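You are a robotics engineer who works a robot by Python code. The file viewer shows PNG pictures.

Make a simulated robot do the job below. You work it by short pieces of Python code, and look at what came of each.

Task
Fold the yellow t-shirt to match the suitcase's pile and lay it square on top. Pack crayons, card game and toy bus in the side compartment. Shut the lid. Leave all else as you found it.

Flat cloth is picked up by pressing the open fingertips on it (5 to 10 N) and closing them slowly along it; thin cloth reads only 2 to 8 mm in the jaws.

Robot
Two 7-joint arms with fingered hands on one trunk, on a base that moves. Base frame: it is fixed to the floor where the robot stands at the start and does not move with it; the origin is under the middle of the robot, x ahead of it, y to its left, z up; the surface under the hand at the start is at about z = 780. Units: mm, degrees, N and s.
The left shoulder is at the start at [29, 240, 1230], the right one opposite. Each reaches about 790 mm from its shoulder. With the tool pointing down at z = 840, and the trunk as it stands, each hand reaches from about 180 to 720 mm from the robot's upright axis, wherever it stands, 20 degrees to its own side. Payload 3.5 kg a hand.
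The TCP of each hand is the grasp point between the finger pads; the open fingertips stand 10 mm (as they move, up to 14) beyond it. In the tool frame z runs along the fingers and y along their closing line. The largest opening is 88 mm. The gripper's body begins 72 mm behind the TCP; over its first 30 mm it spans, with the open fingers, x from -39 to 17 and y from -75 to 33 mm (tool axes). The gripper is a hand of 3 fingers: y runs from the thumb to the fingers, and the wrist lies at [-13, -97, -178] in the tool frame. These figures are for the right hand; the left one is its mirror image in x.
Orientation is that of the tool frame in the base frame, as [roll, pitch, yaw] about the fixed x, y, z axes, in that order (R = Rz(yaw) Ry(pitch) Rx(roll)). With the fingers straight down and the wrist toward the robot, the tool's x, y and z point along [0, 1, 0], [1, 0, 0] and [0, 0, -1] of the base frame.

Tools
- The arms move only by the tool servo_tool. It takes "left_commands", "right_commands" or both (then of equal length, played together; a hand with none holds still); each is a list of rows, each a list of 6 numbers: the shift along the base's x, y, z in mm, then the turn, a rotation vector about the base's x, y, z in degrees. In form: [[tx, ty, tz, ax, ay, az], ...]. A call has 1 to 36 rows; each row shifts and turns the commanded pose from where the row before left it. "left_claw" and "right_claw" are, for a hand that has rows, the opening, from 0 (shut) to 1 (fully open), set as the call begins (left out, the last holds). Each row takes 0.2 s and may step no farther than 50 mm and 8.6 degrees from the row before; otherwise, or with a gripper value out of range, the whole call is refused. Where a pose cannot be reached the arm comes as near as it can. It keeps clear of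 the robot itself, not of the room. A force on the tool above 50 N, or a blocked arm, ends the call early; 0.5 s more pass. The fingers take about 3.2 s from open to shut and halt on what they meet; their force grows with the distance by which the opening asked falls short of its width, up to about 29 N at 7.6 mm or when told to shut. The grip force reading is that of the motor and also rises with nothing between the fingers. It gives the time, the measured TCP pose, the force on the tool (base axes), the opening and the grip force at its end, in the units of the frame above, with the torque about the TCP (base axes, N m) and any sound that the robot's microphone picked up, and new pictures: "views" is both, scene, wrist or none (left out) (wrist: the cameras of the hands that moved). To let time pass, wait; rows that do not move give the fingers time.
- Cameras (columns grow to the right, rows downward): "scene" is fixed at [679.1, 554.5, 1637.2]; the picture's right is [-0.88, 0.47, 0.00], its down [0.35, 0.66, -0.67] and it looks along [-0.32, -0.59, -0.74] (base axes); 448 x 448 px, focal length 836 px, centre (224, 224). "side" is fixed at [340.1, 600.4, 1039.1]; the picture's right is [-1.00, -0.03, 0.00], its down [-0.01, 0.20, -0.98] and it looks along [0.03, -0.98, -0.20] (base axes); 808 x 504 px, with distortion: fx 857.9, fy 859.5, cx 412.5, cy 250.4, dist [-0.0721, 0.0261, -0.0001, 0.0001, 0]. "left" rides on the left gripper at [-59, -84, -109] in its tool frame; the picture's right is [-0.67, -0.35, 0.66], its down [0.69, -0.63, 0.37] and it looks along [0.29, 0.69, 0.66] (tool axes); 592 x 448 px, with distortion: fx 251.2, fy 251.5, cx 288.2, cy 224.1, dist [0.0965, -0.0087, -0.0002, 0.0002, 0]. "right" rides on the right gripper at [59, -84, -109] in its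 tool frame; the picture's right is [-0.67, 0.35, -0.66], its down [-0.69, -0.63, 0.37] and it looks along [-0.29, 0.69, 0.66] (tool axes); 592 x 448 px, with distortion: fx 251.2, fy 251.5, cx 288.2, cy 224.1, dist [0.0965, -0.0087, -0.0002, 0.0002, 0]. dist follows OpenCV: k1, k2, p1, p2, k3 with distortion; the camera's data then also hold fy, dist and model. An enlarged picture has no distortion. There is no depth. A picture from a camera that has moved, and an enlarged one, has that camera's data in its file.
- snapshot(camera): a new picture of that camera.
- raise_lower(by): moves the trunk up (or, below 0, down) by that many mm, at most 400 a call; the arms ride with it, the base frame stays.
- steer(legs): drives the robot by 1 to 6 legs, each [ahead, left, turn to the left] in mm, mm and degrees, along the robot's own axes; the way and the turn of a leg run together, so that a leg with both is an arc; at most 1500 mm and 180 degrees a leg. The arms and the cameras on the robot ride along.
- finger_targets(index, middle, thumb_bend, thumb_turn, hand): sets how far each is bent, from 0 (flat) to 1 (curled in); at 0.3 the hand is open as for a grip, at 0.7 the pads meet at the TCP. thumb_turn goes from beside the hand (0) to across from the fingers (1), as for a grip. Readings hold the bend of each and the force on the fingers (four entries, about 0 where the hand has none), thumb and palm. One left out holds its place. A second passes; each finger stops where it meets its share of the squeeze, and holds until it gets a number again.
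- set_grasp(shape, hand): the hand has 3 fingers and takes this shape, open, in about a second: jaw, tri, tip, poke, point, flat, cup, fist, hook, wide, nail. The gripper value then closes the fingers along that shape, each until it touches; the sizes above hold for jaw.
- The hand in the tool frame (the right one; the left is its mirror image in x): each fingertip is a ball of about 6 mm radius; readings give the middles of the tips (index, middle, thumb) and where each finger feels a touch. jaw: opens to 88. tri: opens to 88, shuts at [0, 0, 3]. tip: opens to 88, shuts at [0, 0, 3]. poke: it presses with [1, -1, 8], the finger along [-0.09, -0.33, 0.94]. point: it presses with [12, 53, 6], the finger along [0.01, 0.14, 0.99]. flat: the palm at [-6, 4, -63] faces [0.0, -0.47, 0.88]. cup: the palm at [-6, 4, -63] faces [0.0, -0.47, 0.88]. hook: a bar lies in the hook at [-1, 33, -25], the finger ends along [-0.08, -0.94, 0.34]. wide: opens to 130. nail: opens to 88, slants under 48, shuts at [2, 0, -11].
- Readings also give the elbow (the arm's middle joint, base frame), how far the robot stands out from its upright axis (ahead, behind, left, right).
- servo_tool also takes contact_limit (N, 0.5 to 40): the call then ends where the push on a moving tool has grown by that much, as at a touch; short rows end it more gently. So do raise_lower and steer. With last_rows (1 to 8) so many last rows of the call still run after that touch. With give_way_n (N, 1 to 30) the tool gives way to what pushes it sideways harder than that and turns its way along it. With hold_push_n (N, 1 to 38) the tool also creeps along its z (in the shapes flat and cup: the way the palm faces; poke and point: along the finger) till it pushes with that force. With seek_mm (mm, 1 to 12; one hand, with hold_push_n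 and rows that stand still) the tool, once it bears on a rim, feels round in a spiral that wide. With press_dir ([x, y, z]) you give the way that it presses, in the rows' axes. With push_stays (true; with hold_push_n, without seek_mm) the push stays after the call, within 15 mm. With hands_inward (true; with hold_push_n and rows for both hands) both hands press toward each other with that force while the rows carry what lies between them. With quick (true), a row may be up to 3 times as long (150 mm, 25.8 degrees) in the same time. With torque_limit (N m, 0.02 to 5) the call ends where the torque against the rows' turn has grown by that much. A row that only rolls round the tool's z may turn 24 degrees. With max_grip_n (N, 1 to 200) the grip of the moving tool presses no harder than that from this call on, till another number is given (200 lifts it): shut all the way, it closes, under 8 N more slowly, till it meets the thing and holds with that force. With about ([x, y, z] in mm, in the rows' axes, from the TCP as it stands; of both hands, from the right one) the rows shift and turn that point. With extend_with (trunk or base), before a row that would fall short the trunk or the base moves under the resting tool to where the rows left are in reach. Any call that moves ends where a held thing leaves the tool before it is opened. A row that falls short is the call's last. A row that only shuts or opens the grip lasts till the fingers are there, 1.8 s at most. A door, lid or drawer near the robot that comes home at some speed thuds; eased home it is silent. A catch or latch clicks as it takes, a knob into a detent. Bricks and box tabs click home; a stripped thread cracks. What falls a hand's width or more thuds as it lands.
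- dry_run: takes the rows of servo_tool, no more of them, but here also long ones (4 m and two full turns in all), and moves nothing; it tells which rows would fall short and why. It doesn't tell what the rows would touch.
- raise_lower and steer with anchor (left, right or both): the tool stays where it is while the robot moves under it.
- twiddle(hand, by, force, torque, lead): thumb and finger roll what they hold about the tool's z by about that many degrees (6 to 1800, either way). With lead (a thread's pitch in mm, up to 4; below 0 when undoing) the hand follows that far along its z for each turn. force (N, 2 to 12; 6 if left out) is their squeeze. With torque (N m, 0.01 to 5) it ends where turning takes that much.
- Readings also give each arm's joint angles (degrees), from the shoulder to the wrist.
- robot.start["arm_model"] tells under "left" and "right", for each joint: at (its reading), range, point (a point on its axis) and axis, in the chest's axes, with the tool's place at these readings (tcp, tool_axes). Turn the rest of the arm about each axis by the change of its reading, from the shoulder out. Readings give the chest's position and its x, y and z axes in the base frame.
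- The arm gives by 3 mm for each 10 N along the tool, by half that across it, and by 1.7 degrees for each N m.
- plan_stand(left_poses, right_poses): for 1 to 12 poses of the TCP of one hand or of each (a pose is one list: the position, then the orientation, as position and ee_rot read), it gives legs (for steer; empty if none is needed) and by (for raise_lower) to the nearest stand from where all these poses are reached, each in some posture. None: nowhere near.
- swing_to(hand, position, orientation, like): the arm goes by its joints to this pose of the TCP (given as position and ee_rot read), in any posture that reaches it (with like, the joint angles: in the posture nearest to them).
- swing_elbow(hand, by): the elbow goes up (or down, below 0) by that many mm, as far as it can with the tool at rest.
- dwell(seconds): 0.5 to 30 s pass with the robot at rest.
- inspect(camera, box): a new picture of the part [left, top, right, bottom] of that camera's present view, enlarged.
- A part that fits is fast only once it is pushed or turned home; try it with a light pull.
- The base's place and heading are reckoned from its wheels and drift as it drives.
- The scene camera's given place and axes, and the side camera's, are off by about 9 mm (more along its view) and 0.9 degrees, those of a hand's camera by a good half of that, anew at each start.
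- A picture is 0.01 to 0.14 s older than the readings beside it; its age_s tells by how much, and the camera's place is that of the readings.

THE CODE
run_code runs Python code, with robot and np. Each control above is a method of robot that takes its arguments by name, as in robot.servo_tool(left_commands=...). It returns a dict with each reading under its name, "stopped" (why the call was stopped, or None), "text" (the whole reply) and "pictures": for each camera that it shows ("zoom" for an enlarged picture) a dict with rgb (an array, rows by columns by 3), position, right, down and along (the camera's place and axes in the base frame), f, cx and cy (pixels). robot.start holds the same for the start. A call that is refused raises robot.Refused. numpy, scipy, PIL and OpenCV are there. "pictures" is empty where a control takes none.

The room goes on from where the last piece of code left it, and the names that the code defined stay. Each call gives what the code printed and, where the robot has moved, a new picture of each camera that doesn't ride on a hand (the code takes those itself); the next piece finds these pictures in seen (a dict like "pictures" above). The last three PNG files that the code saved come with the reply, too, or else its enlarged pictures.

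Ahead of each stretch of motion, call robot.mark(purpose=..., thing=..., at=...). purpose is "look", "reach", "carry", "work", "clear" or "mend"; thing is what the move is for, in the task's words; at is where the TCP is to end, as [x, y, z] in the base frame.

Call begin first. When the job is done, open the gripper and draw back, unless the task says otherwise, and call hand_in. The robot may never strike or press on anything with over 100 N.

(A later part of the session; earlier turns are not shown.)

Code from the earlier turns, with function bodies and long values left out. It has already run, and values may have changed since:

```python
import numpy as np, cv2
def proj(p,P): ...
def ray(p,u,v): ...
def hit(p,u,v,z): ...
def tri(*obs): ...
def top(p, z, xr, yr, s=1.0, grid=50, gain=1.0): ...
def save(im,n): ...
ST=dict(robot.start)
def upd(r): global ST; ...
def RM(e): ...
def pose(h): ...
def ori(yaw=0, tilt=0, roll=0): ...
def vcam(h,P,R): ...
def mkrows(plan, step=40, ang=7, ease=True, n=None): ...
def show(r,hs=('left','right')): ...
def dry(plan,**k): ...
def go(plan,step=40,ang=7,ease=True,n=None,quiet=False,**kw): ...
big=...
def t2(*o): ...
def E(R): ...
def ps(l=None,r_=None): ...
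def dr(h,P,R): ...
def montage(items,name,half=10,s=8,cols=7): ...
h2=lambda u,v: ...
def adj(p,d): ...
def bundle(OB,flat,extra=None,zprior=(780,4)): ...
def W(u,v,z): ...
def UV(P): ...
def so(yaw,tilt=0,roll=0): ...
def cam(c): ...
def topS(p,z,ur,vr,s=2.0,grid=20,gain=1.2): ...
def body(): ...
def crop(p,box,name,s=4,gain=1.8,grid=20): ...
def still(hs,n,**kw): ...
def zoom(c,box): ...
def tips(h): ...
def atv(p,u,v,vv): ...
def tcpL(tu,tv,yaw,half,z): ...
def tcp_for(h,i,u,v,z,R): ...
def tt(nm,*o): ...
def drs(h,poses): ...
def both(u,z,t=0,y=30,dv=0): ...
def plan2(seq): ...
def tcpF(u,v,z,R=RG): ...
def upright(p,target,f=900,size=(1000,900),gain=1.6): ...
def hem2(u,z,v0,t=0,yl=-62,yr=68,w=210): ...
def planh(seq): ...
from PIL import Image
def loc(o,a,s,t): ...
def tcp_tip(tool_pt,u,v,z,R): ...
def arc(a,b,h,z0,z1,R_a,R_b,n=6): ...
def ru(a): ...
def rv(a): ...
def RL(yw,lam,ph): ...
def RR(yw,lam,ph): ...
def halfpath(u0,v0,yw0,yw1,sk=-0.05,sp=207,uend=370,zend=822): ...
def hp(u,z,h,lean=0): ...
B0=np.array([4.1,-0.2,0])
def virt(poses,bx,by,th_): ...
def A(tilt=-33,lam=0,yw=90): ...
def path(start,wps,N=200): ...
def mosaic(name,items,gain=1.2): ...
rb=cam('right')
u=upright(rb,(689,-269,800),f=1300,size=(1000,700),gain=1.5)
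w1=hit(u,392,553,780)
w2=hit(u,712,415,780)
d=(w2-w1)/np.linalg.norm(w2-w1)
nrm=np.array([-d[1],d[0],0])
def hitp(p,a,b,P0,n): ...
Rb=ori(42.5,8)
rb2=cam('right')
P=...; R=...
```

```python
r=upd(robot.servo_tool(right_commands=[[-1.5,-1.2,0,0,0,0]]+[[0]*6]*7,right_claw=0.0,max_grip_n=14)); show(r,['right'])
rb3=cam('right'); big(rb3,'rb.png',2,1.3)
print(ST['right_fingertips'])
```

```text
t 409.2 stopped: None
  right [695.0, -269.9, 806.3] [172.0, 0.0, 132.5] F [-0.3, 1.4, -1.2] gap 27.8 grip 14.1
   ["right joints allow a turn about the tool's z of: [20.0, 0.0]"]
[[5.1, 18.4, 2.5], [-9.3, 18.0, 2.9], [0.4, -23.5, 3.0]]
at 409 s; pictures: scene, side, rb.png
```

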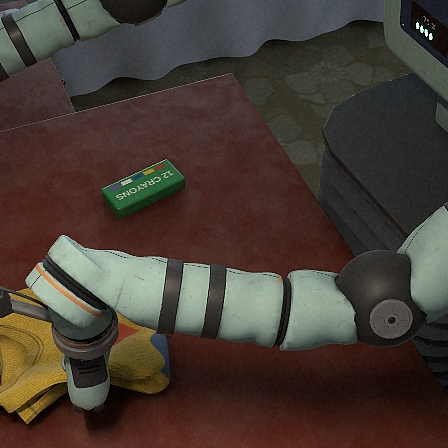

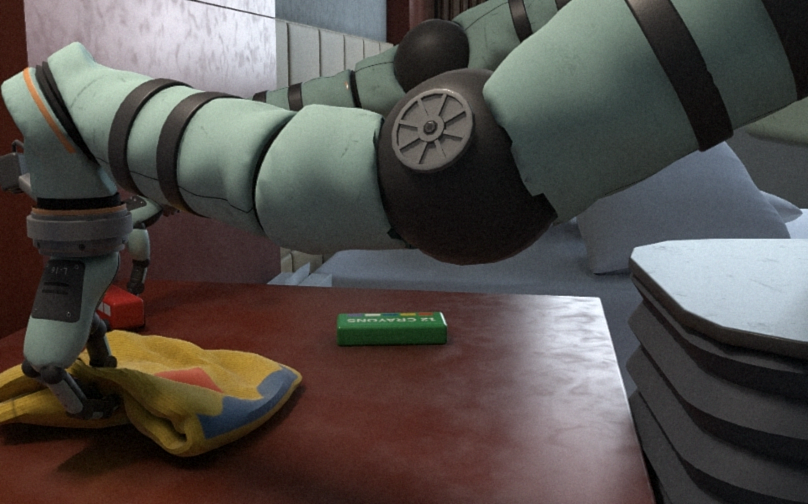

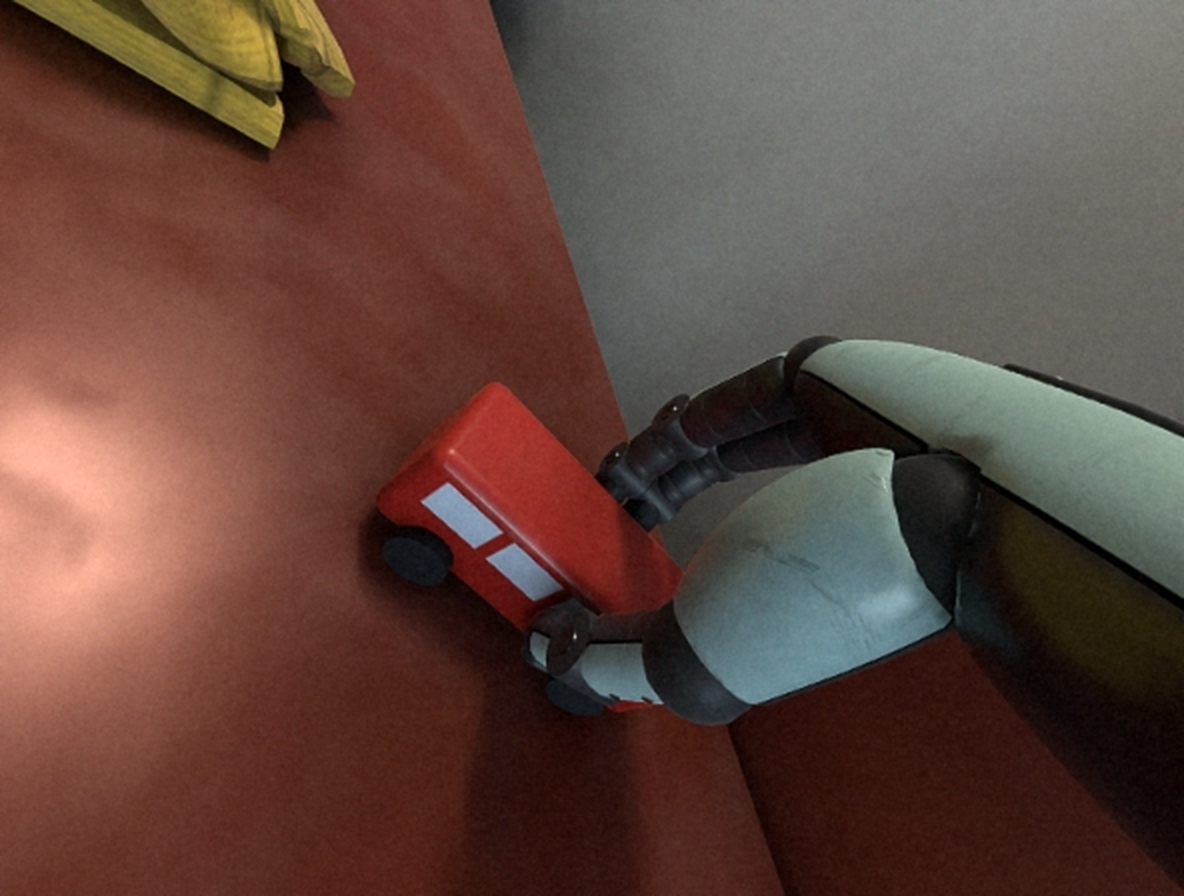

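```python
P,R=pose('right')
Rset=ori(10,8)
pl={'right':[(P+[-12,2,40],R),(np.array([540,-215,880.]),ori(28,8)),(np.array([395,-100,850.]),Rset),(np.array([380,-88,815.]),Rset)]}
dry(pl)
print(B0)
for yw in (10,-170):
    print(yw,drs('left',virt([(np.array([560,400,950.]),ori(0,0)),(np.array([400,0,900.]),ori(yw if yw>0 else -90,0)),(np.array([380,-88,803.]),ori(yw,0))],-20,45,-30)))
```

```text
every row is in reach
right fingertips at the last pose, as now bent (base frame): [[394.0, -78.0, 816.0], [397.0, -92.0, 816.0], [354.0, -91.0, 810.0]]
[ 4.1 -0.2  0. ]
10 left hand would fall short: row 2, 3 (row 2: joint 4, 7 at its end (1 is at the shoulder); short by 71.0 mm and 2.0 degrees; another posture of the arm reaches the last pose; with extend_with the robot looks for a place from which
-170 every row is in reach
at 409 s; pictures: scene, side
```

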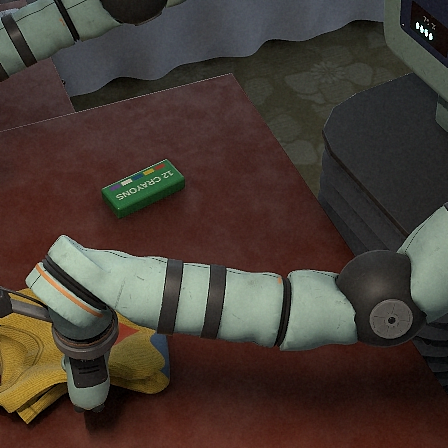

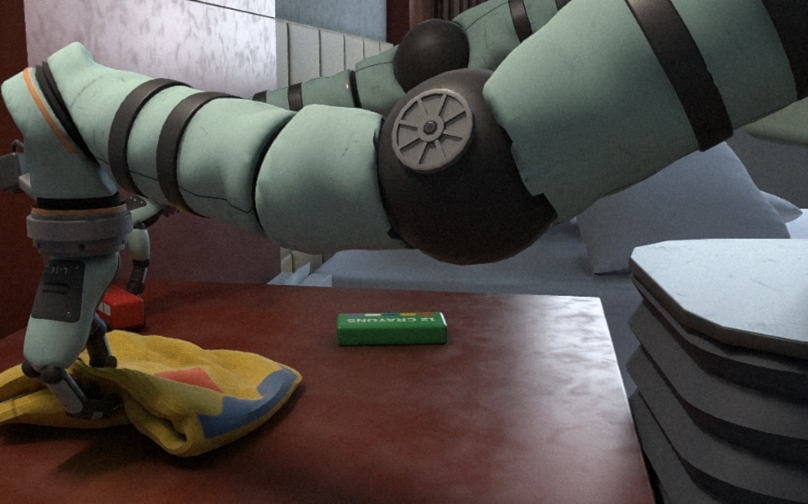

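```python
for yw in (-115,-100,-85,-60,-40):
    print(yw,drs('left',virt([(np.array([560,400,950.]),ori(0,0)),(np.array([450,100,920.]),ori(yw*0.7,0)),(np.array([372,-88,803.]),ori(yw,0))],-20,45,-30)))
print('crayons',drs('left',virt([(np.array([560,400,950.]),ori(0,0)),(np.array([450,100,920.]),ori(-60,0)),(np.array([383,-235,795.]),ori(-90,0))],-20,45,-30)))
Rset=ori(75,8)
pl={'right':[(P+[-12,2,40],R),(np.array([540,-215,880.]),ori(55,8)),(np.array([388,-102,850.]),Rset),(np.array([372,-88,815.]),Rset)]}
dry(pl);
```

```text
-115 every row is in reach
-100 every row is in reach
-85 every row is in reach
-60 every row is in reach
-40 every row is in reach
crayons every row is in reach
every row is in reach
right fingertips at the last pose, as now bent (base frame): [[369.0, -68.0, 816.0], [383.0, -71.0, 816.0], [363.0, -109.0, 810.0]]
at 409 s; pictures: scene, side
```

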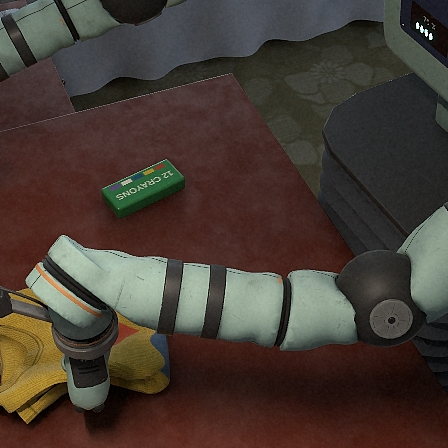

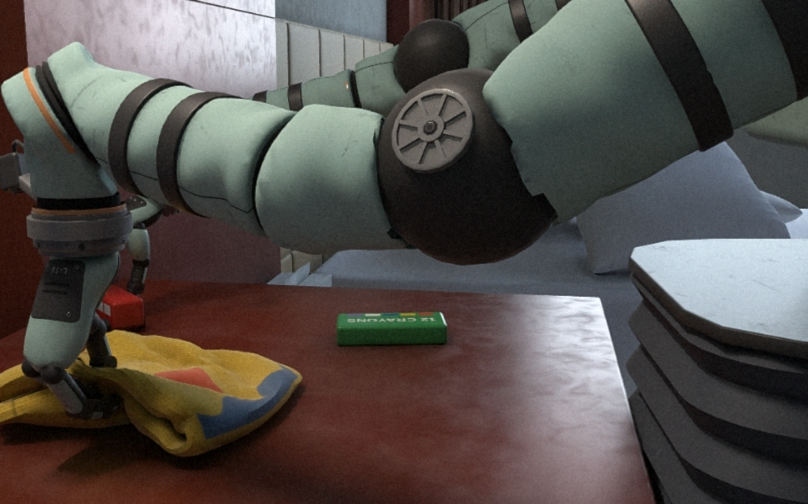

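```python
robot.mark(purpose='carry',thing='toy bus',at=[372,-88,806])
Rset=ori(72,8)
P,R=pose('right')
r=go({'right':[(P+[-12,2,40],R),(np.array([540,-215,885.]),ori(55,8)),(np.array([385,-100,850.]),Rset),(np.array([372,-88,812.]),Rset)]})
if not r['stopped']:
    r=upd(robot.servo_tool(right_commands=[[0,0,-3,0,0,0],[0,0,-3,0,0,0],[0,0,-1,0,0,0]],contact_limit=5)); show(r,['right'])
rb3=cam('right'); big(rb3,'rb.png',2,1.3)
```

```text
t 412.5 stopped: None
  right [369.4, -86.4, 813.7] [171.8, 0.1, 162.1] F [0.4, -2.1, -0.2] gap 27.0 grip 13.7
   ["right joints allow a turn about the tool's z of: [120.0, -250.0]"]
t 413.4 stopped: None
  right [369.2, -87.3, 806.5] [171.8, 0.1, 162.1] F [0.6, -1.4, 0.0] gap 27.0 grip 14.0
   ["right joints allow a turn about the tool's z of: [120.0, -250.0]"]
at 413 s; pictures: scene, side, rb.png
```

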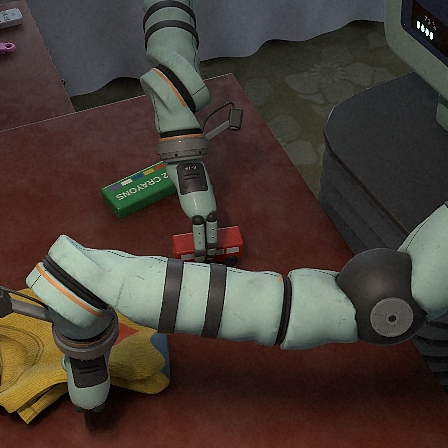

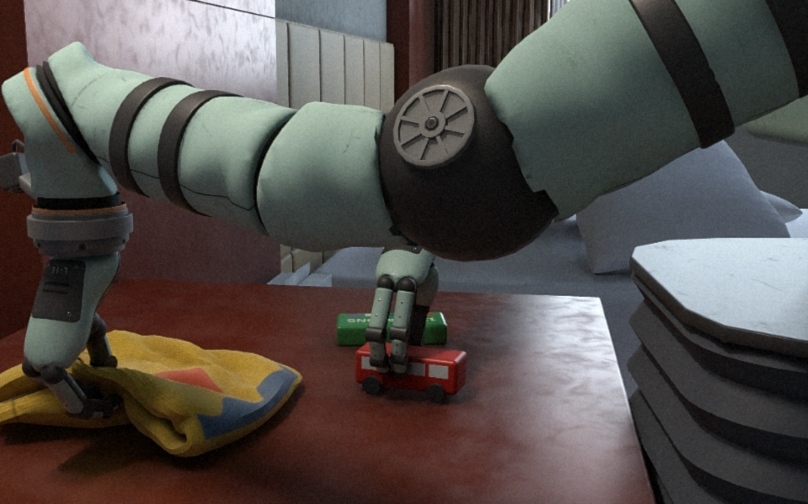

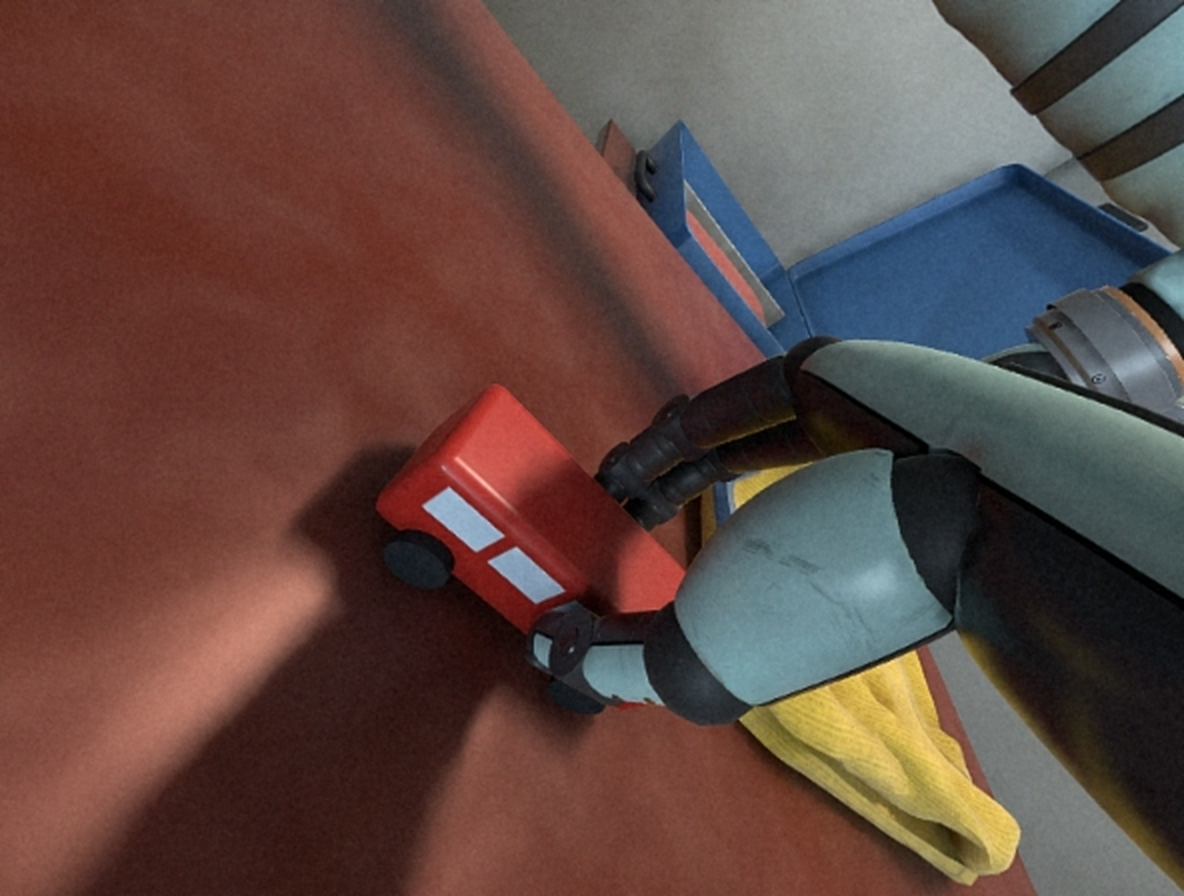

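```python
zs=zoom('right',(280,40,590,230)); big(zs,'zs.png',2,1.4); SUIT_R=zs
robot.mark(purpose='clear',thing='toy bus',at=[400,-230,960])
r=upd(robot.servo_tool(right_commands=[[0]*6]*2,right_claw=0.62,max_grip_n=200)); show(r,['right'])
P,R=pose('right')
r=go({'right':[(P+[0,-4,55],R),(np.array([400,-230,960.]),ori(60,15))]})
rp=cam('right'); big(rp,'rp.png',2,1.3)
```

```text
t 415.0 stopped: None
  right [369.2, -87.3, 806.8] [171.8, 0.1, 162.0] F [0.6, -1.4, 0.1] gap 55.1 grip 0.1
   ["right joints allow a turn about the tool's z of: [120.0, -250.0]"]
t 416.9 stopped: None
  right [400.0, -229.5, 959.9] [165.0, 0.1, 150.0] F [-0.9, 0.4, -0.4] gap 55.1 grip 0.1
   ["right joints allow a turn about the tool's z of: [10.0, -250.0]"]
at 417 s; pictures: scene, side, zs.png, rp.png
```

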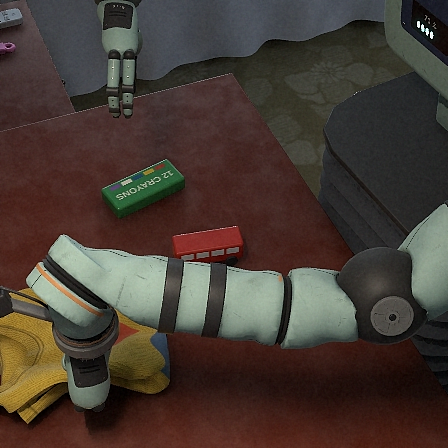

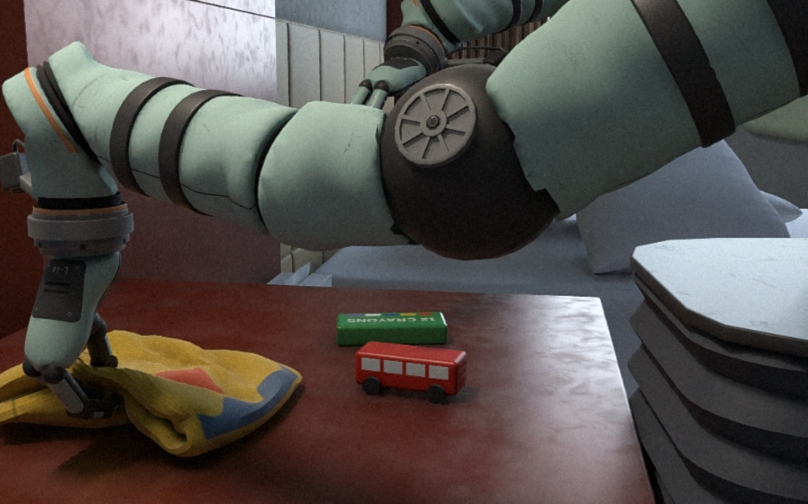

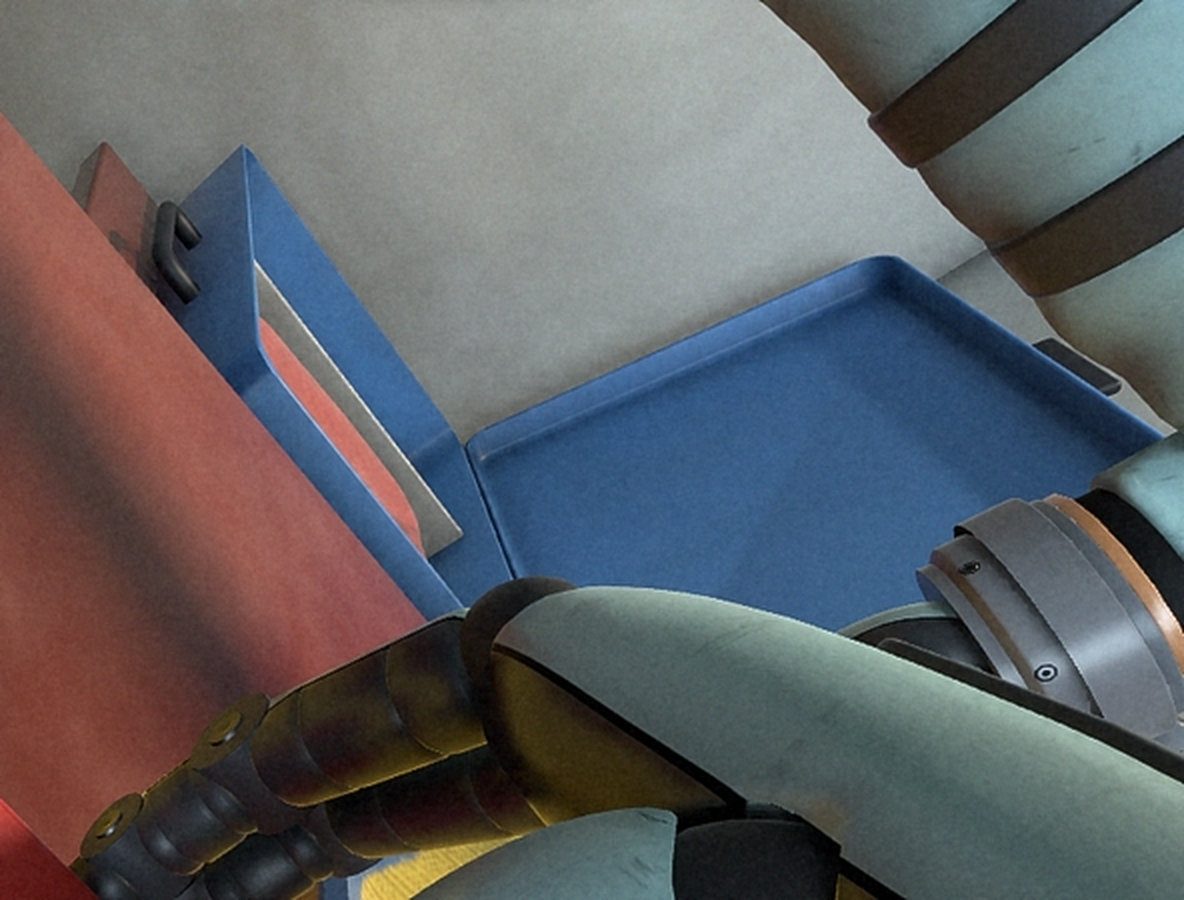

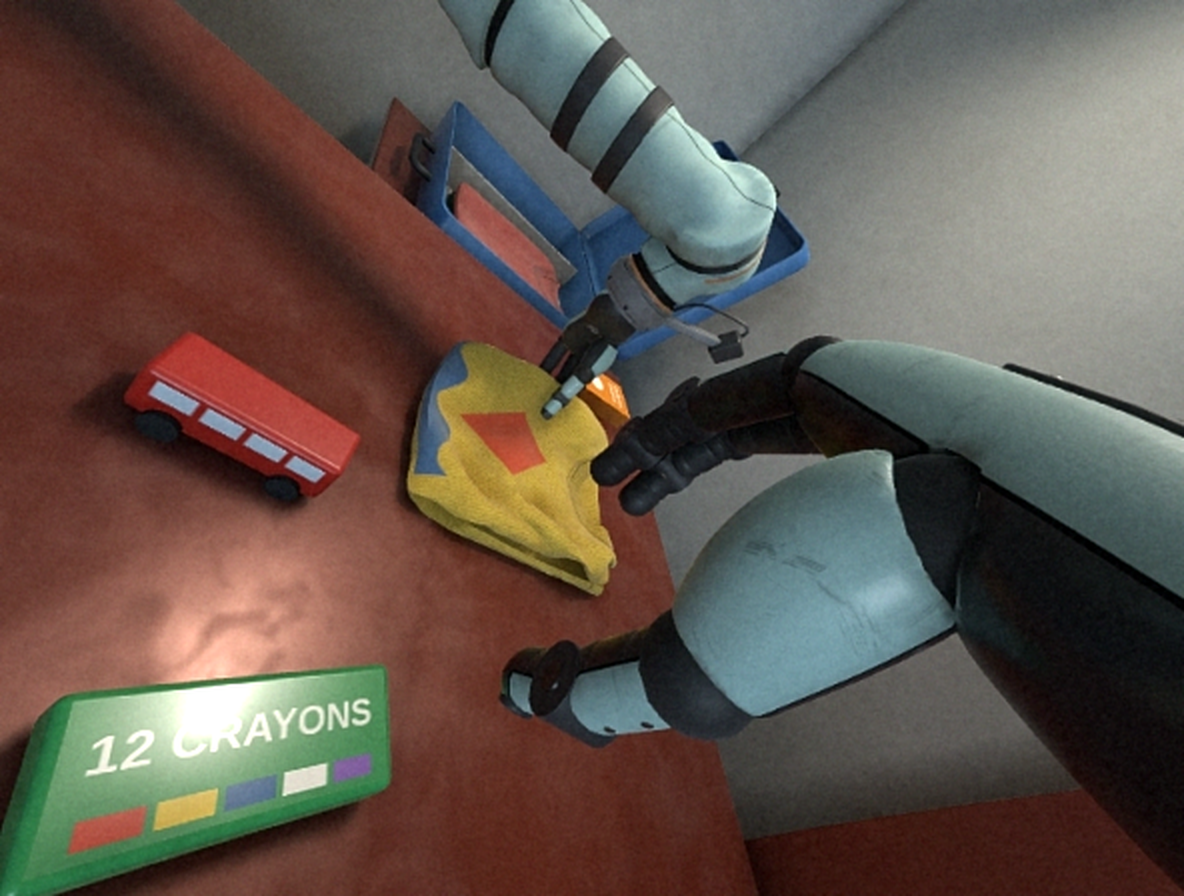

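```python
robot.mark(purpose='carry',thing='yellow t-shirt',at=W(340,508,815).round().tolist())
pl={'left':[(W(306,100,838),A(-36,0,86)),(W(294,210,848),A(-36,0,91))]}
dry(pl)
r=go(pl,step=18)
l=cam('left'); rp=cam('right'); big(l,'l.png',1.6,1.3)
z=zoom('right',(170,60,400,260)); big(z,'z.png',1.6,1.3)
```

```text
every row is in reach
left fingertips at the last pose, as now bent (base frame): [[584.0, 186.0, 843.0], [571.0, 187.0, 845.0], [579.0, 173.0, 853.0]]
t 419.7 stopped: None
  left [579.0, 186.6, 848.1] [-144.1, 0.0, 174.5] F [-0.2, -1.3, -0.8] gap 0.0 grip 28.3
   ["left joints allow a turn about the tool's z of: [170.0, -10.0]"]
at 420 s; pictures: scene, side, l.png, z.png
```

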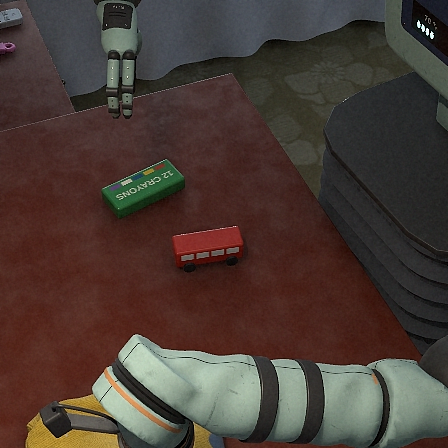

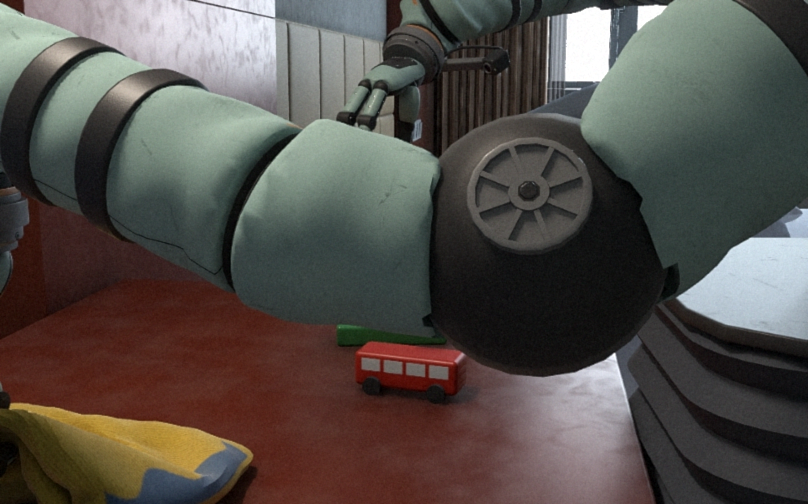

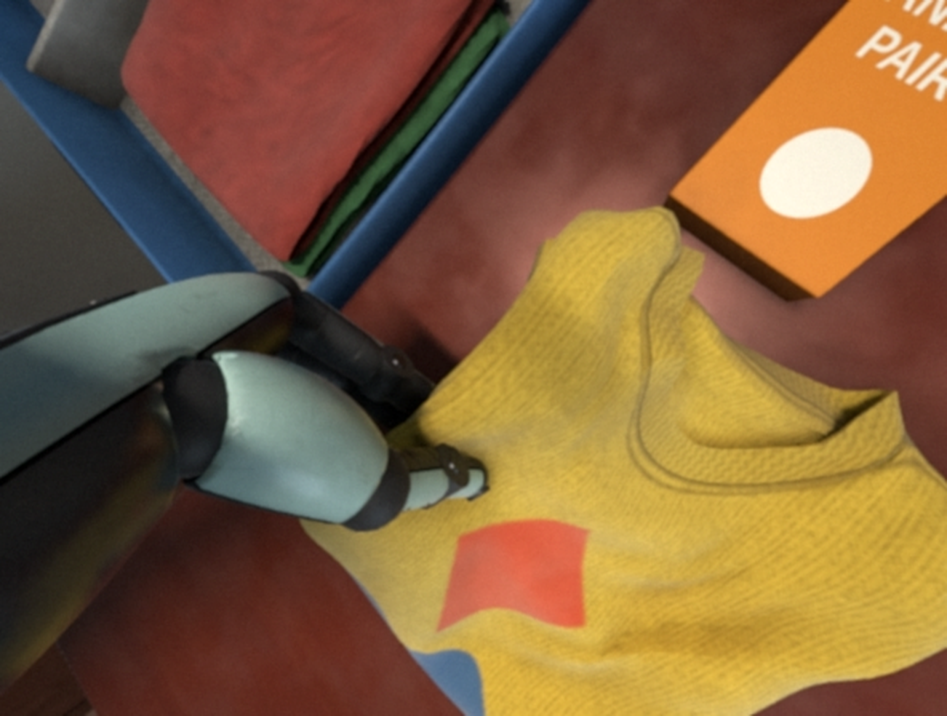

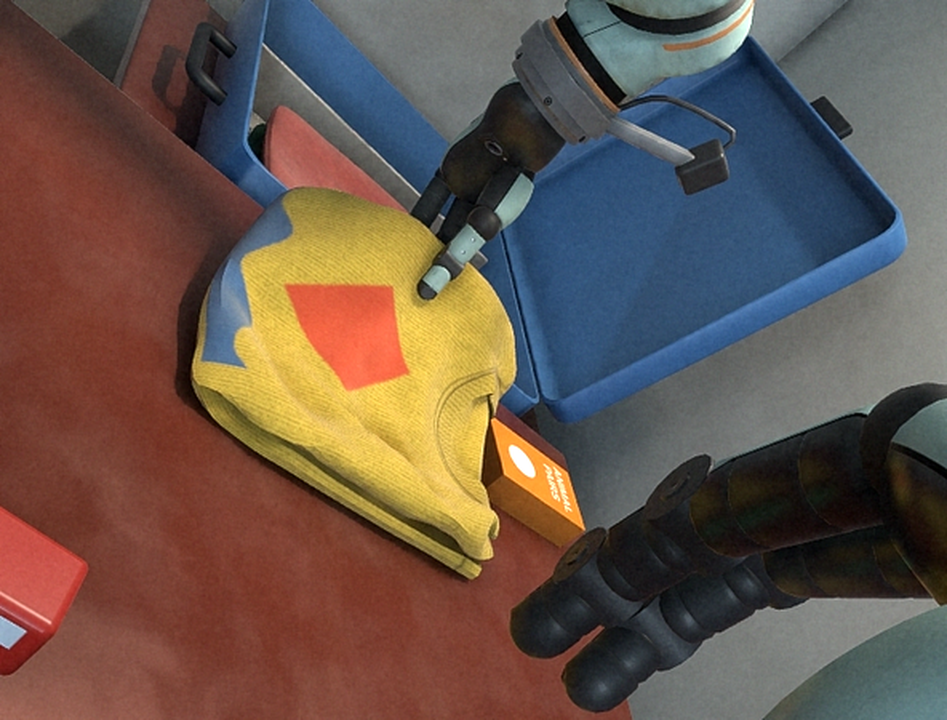

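```python
Image.fromarray(topS(z,783,(120,520),(0,340),2.4,20,1.4)).save('a.png')
Image.fromarray(topS(l,777,(150,520),(250,640),2.4,20,1.5)).save('b.png')
body()
```

```text
chest [11.7, -1.0, 1159.9] [[0.992, 0.0, -0.129], [0.0, 1.0, 0.001], [0.129, -0.001, 0.992]] elb [301.0, 306.0, 986.0] [124.0, -534.0, 1177.0] travel [-236.0, 218.0] out [660.0, 230.0, 380.0, 600.0] base [4.1, -0.2, -0.2]
 q [53.1, 22.8, -15.7, 70.2, 85.7, -138.6, 159.4] [30.3, 94.2, -34.6, 128.7, 117.9, -32.2, -22.3]
at 420 s; pictures: a.png, b.png
```

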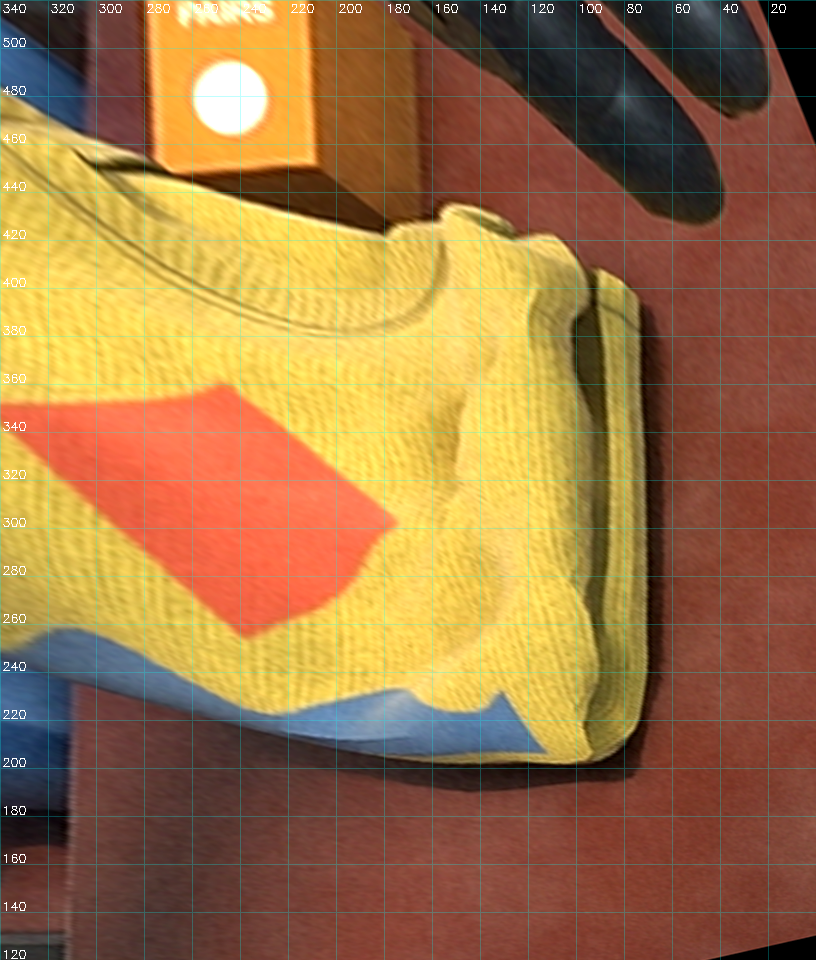

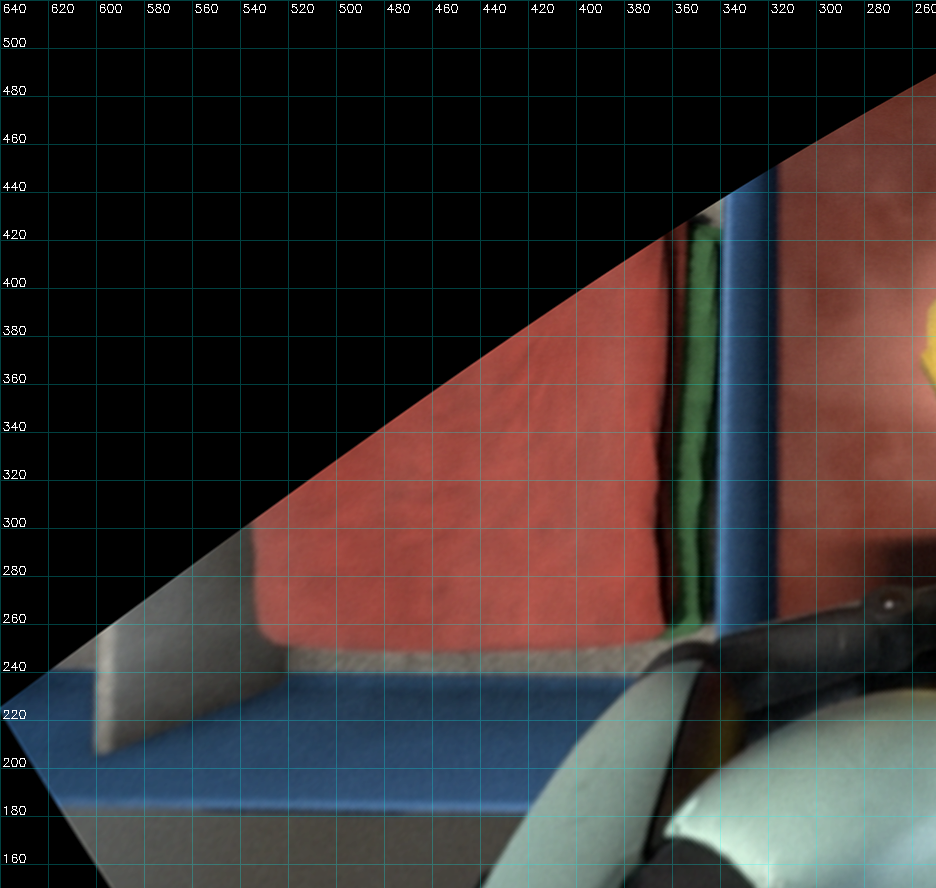

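```python
P,R=pose('left')
for (bx,by,th_) in [(-20,45,-30),(-20,45,-25),(-20,40,-35)]:
    print(bx,by,th_)
    mid=virt([(P,R)],bx*0.9,by*0.5,th_*0.4)
    for lam,yw in [(0,90),(10,90),(0,80)]:
        ps_=mid+virt([(P,R),(W(297,320,850),A(-35,lam/2,(91+yw)/2)),(W(330,400,850),A(-34,lam,yw)),(W(348,460,842),A(-33,lam,yw)),(W(336,513,815),A(-33,lam,yw))],bx,by,th_)
        print('  ',lam,yw,drs('left',ps_))
print([ (j['range']) for j in robot.start['arm_model']['left']['joints']] if 'joints' in robot.start['arm_model']['left'] else robot.start['arm_model']['left'])
```

```text
-20 45 -30
   0 90 every row is in reach
   10 90 every row is in reach
   0 80 every row is in reach
-20 45 -25
   0 90 every row is in reach
   10 90 every row is in reach
   0 80 every row is in reach
-20 40 -35
   0 90 every row is in reach
   10 90 every row is in reach
   0 80 every row is in reach
{'at': [1.53, -8.82, -15.05, 128.78, 20.18, -112.14, 42.89], 'range': [[-66.0, 170.0], [-23.0, 147.0], [-147.0, 147.0], [2.0, 144.0], [-164.0, 164.0], [-164.0, 164.0], [-172.0, 172.0]], 'point': [[38.2, 173.3, 1.1], [38.7, 240.7, 1.1], [41.0, 226.8, -88.2], [74.2, 186.8, -294.5], [159.3, 168.5, -254.2], [302.0, 147.2, -124.0], [337.7, 147.1, -165.8]], 'axis': [[0.0004, -0.9554, -0.2953], [0.9996, -0.0079, 0.027], [-0.0255, 0.1538, 0.9878], [-0.2712, -0.9521, 0.1412], [-0.7341, 0.1097, -0.6701], [-0.7736, -0.6337, -0.0027], [-0.6497, 0.0005, 0.7602]], 'slides': [False, False, False, False, False, False, False], 'tcp': [409.6, 134.4, -295.5], 'tool_axes': [[0.001, 1.0, 0.0001], [0.9981, -0.001, 0.0613], [0.0613, 0.0, -0.9981]]}
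at 420 s; pictures: scene, side
```

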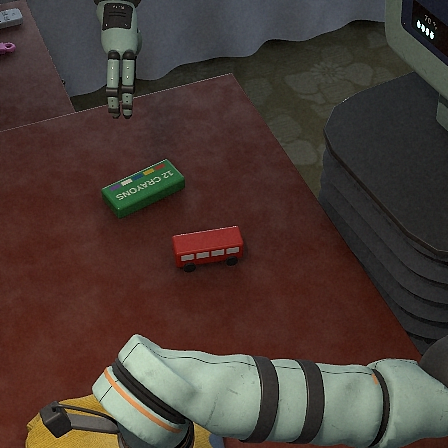

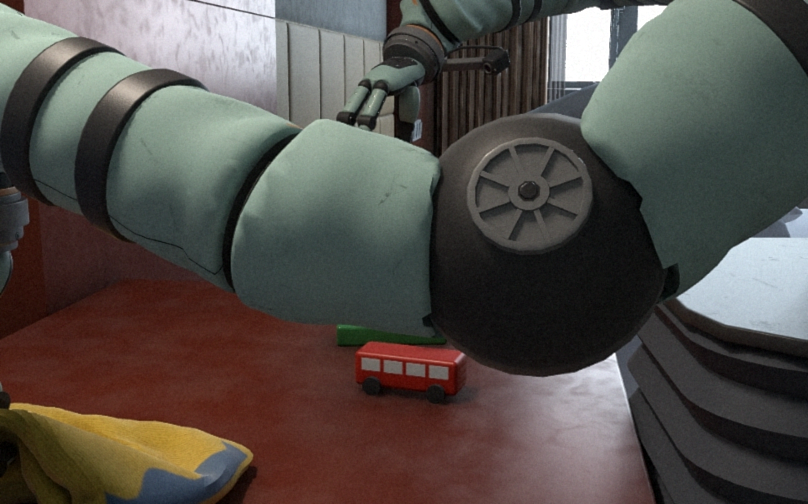

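```python
robot.mark(purpose='carry',thing='yellow t-shirt',at=W(336,513,815).round().tolist())
r=upd(robot.steer(legs=[[-18,12,0],[-10,32,-30]],anchor='left')); show(r); body()
l=cam('left'); rp=cam('right'); big(l,'l.png',1.6,1.3); big(rp,'rp.png',1.6,1.3)
```

```text
t 425.5 stopped: None
  left [578.9, 185.0, 848.3] [-143.9, 0.0, 174.1] F [0.2, -1.4, -0.4] gap 0.0 grip 29.1
  right [212.5, -353.3, 960.3] [165.2, 0.1, 119.9] F [-1.4, 0.3, -0.2] gap 55.1 grip 0.1
chest [-10.1, 39.8, 1160.1] [[0.858, -0.498, -0.129], [0.502, 0.865, 0.0], [0.112, -0.065, 0.992]] elb [355.0, 408.0, 1031.0] [-180.0, -479.0, 1176.0] travel [-237.0, 218.0] out [520.0, 250.0, 570.0, 600.0] base [-18.8, 43.2, -30.3]
 q [21.2, 64.0, -10.7, 97.3, 105.5, -119.5, 172.3] [30.4, 93.9, -34.7, 128.5, 117.9, -32.4, -22.3]
at 426 s; pictures: scene, side, l.png, rp.png
```

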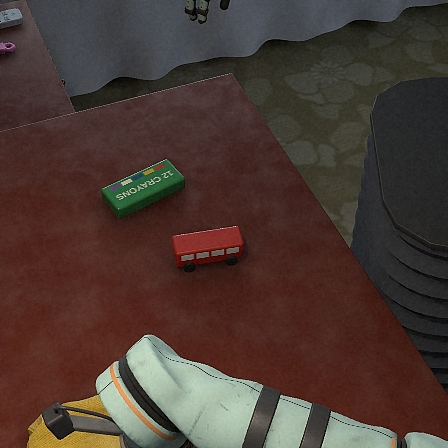

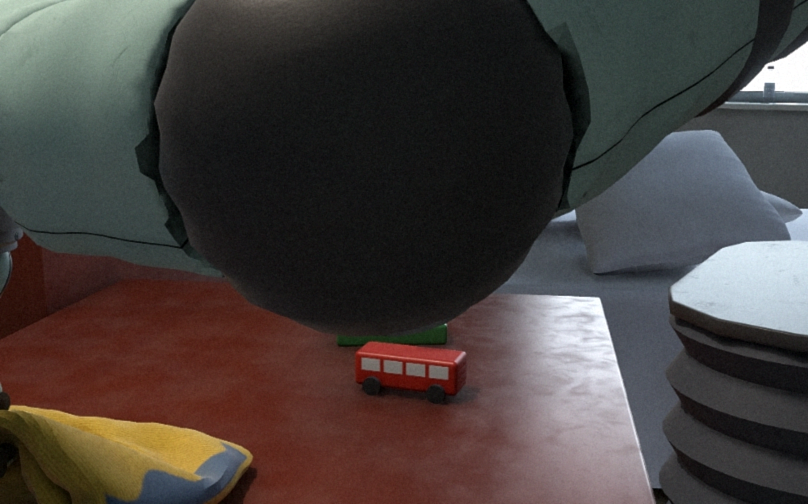

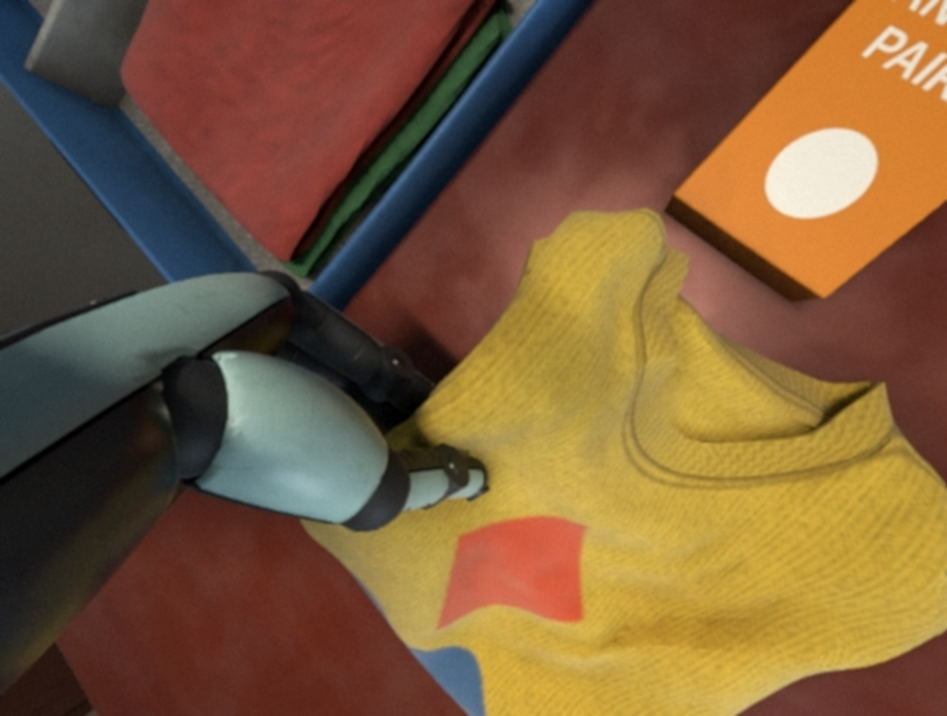

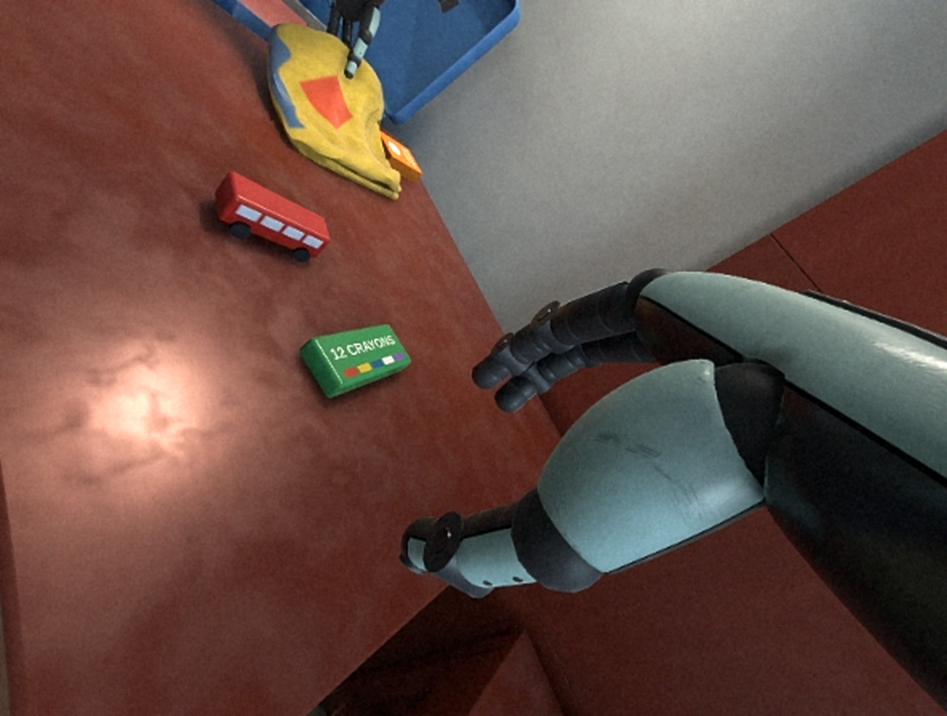

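```python
z2=zoom('right',(130,0,290,130)); big(z2,'z.png',1.6,1.3)
def along(p,a,b,ds):
    d=ray(p,a,b)
    return [ (np.r_[UV(p['position']+d*t),(p['position']+d*t)[2]].round(0).tolist(), round(float(np.linalg.norm(p['position']+d*t-pose('left')[0])))) for t in ds]
print('near-left from right cam',along(z,290/1.6,190/1.6,range(500,620,20)))
print('near-left from left cam',along(l,302/1.6,520/1.6,range(180,280,20)))
print('far-left from left cam',along(l,535/1.6,245/1.6,range(140,240,15)))
print('far-left2 from left cam',along(l,640/1.6,210/1.6,range(140,240,15)))
print(tri((z,290/1.6,190/1.6),(l,302/1.6,520/1.6)))
```

```text
near-left from right cam [([197.0, 157.0, 865.0], 112), ([202.0, 175.0, 857.0], 99), ([207.0, 193.0, 850.0], 88), ([212.0, 211.0, 843.0], 82), ([217.0, 229.0, 836.0], 80), ([222.0, 247.0, 829.0], 83)]
near-left from left cam [([233.0, 228.0, 858.0], 64), ([219.0, 230.0, 844.0], 78), ([205.0, 233.0, 830.0], 94), ([191.0, 235.0, 816.0], 111), ([177.0, 238.0, 802.0], 129)]
far-left from left cam [([365.0, 239.0, 847.0], 77), ([365.0, 243.0, 833.0], 80), ([366.0, 247.0, 818.0], 86), ([366.0, 250.0, 804.0], 94), ([367.0, 254.0, 789.0], 104), ([367.0, 257.0, 774.0], 115), ([368.0, 261.0, 760.0], 126)]
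far-left2 from left cam [([392.0, 224.0, 848.0], 99), ([395.0, 225.0, 833.0], 103), ([398.0, 227.0, 819.0], 110), ([402.0, 229.0, 804.0], 118), ([405.0, 231.0, 790.0], 127), ([408.0, 233.0, 775.0], 138), ([412.0, 235.0, 761.0], 149)]
(array([503.7, 214.5, 837.8]), [2.5, 2.5])
at 426 s; pictures: z.png
```

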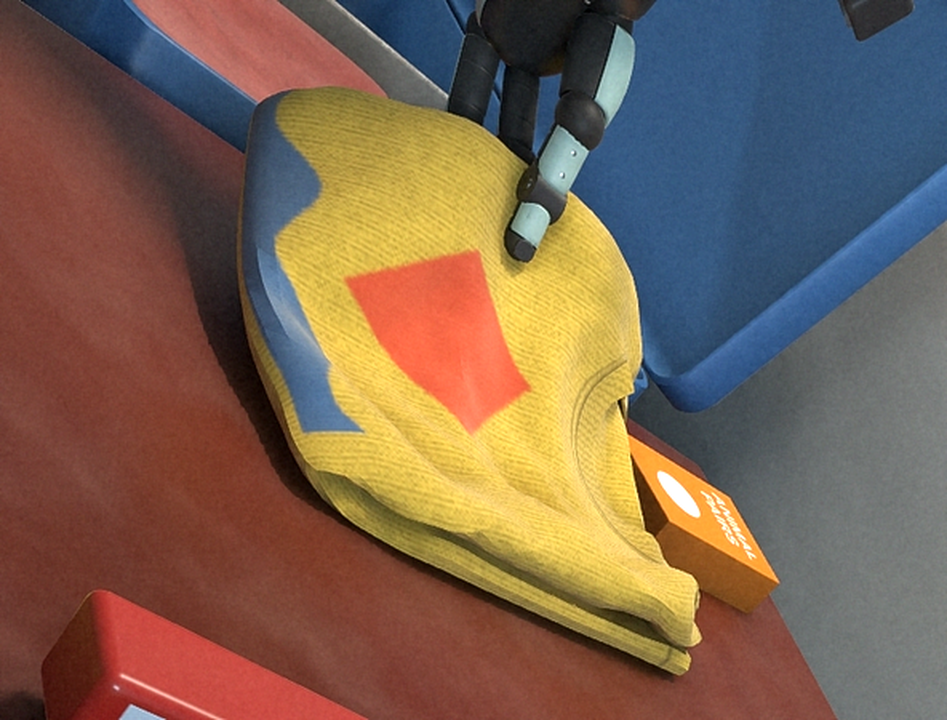

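```python
pl={'left':[(W(295,270,872),A(-36,0,90)),(W(304,330,874),A(-36,0,89)),(W(334,390,865),A(-35,0,88))]}
d=dry(pl,step=18)
if 'every row' in d['text']:
    r=go(pl,step=18); body()
l=cam('left'); big(l,'l.png',1.6,1.3)
z2=zoom('right',(110,0,290,120)); big(z2,'z.png',1.6,1.3)
```

```text
every row is in reach
left fingertips at the last pose, as now bent (base frame): [[644.0, 358.0, 861.0], [630.0, 361.0, 861.0], [637.0, 347.0, 869.0]]
t 428.8 stopped: None
  left [638.7, 361.1, 864.9] [-144.7, 0.0, 171.7] F [1.1, -2.2, 0.6] gap 0.0 grip 28.9
   ["left joints allow a turn about the tool's z of: [140.0, -40.0]"]
chest [-10.1, 40.9, 1160.2] [[0.858, -0.498, -0.128], [0.502, 0.865, -0.001], [0.111, -0.064, 0.992]] elb [344.0, 432.0, 1053.0] [-180.0, -479.0, 1176.0] travel [-237.0, 218.0] out [490.0, 250.0, 680.0, 600.0] base [-18.8, 43.2, -30.3]
 q [16.2, 68.3, 5.7, 70.1, 102.6, -117.5, 135.3] [30.4, 93.9, -34.7, 128.5, 117.9, -32.4, -22.3]
at 429 s; pictures: scene, side, l.png, z.png
```

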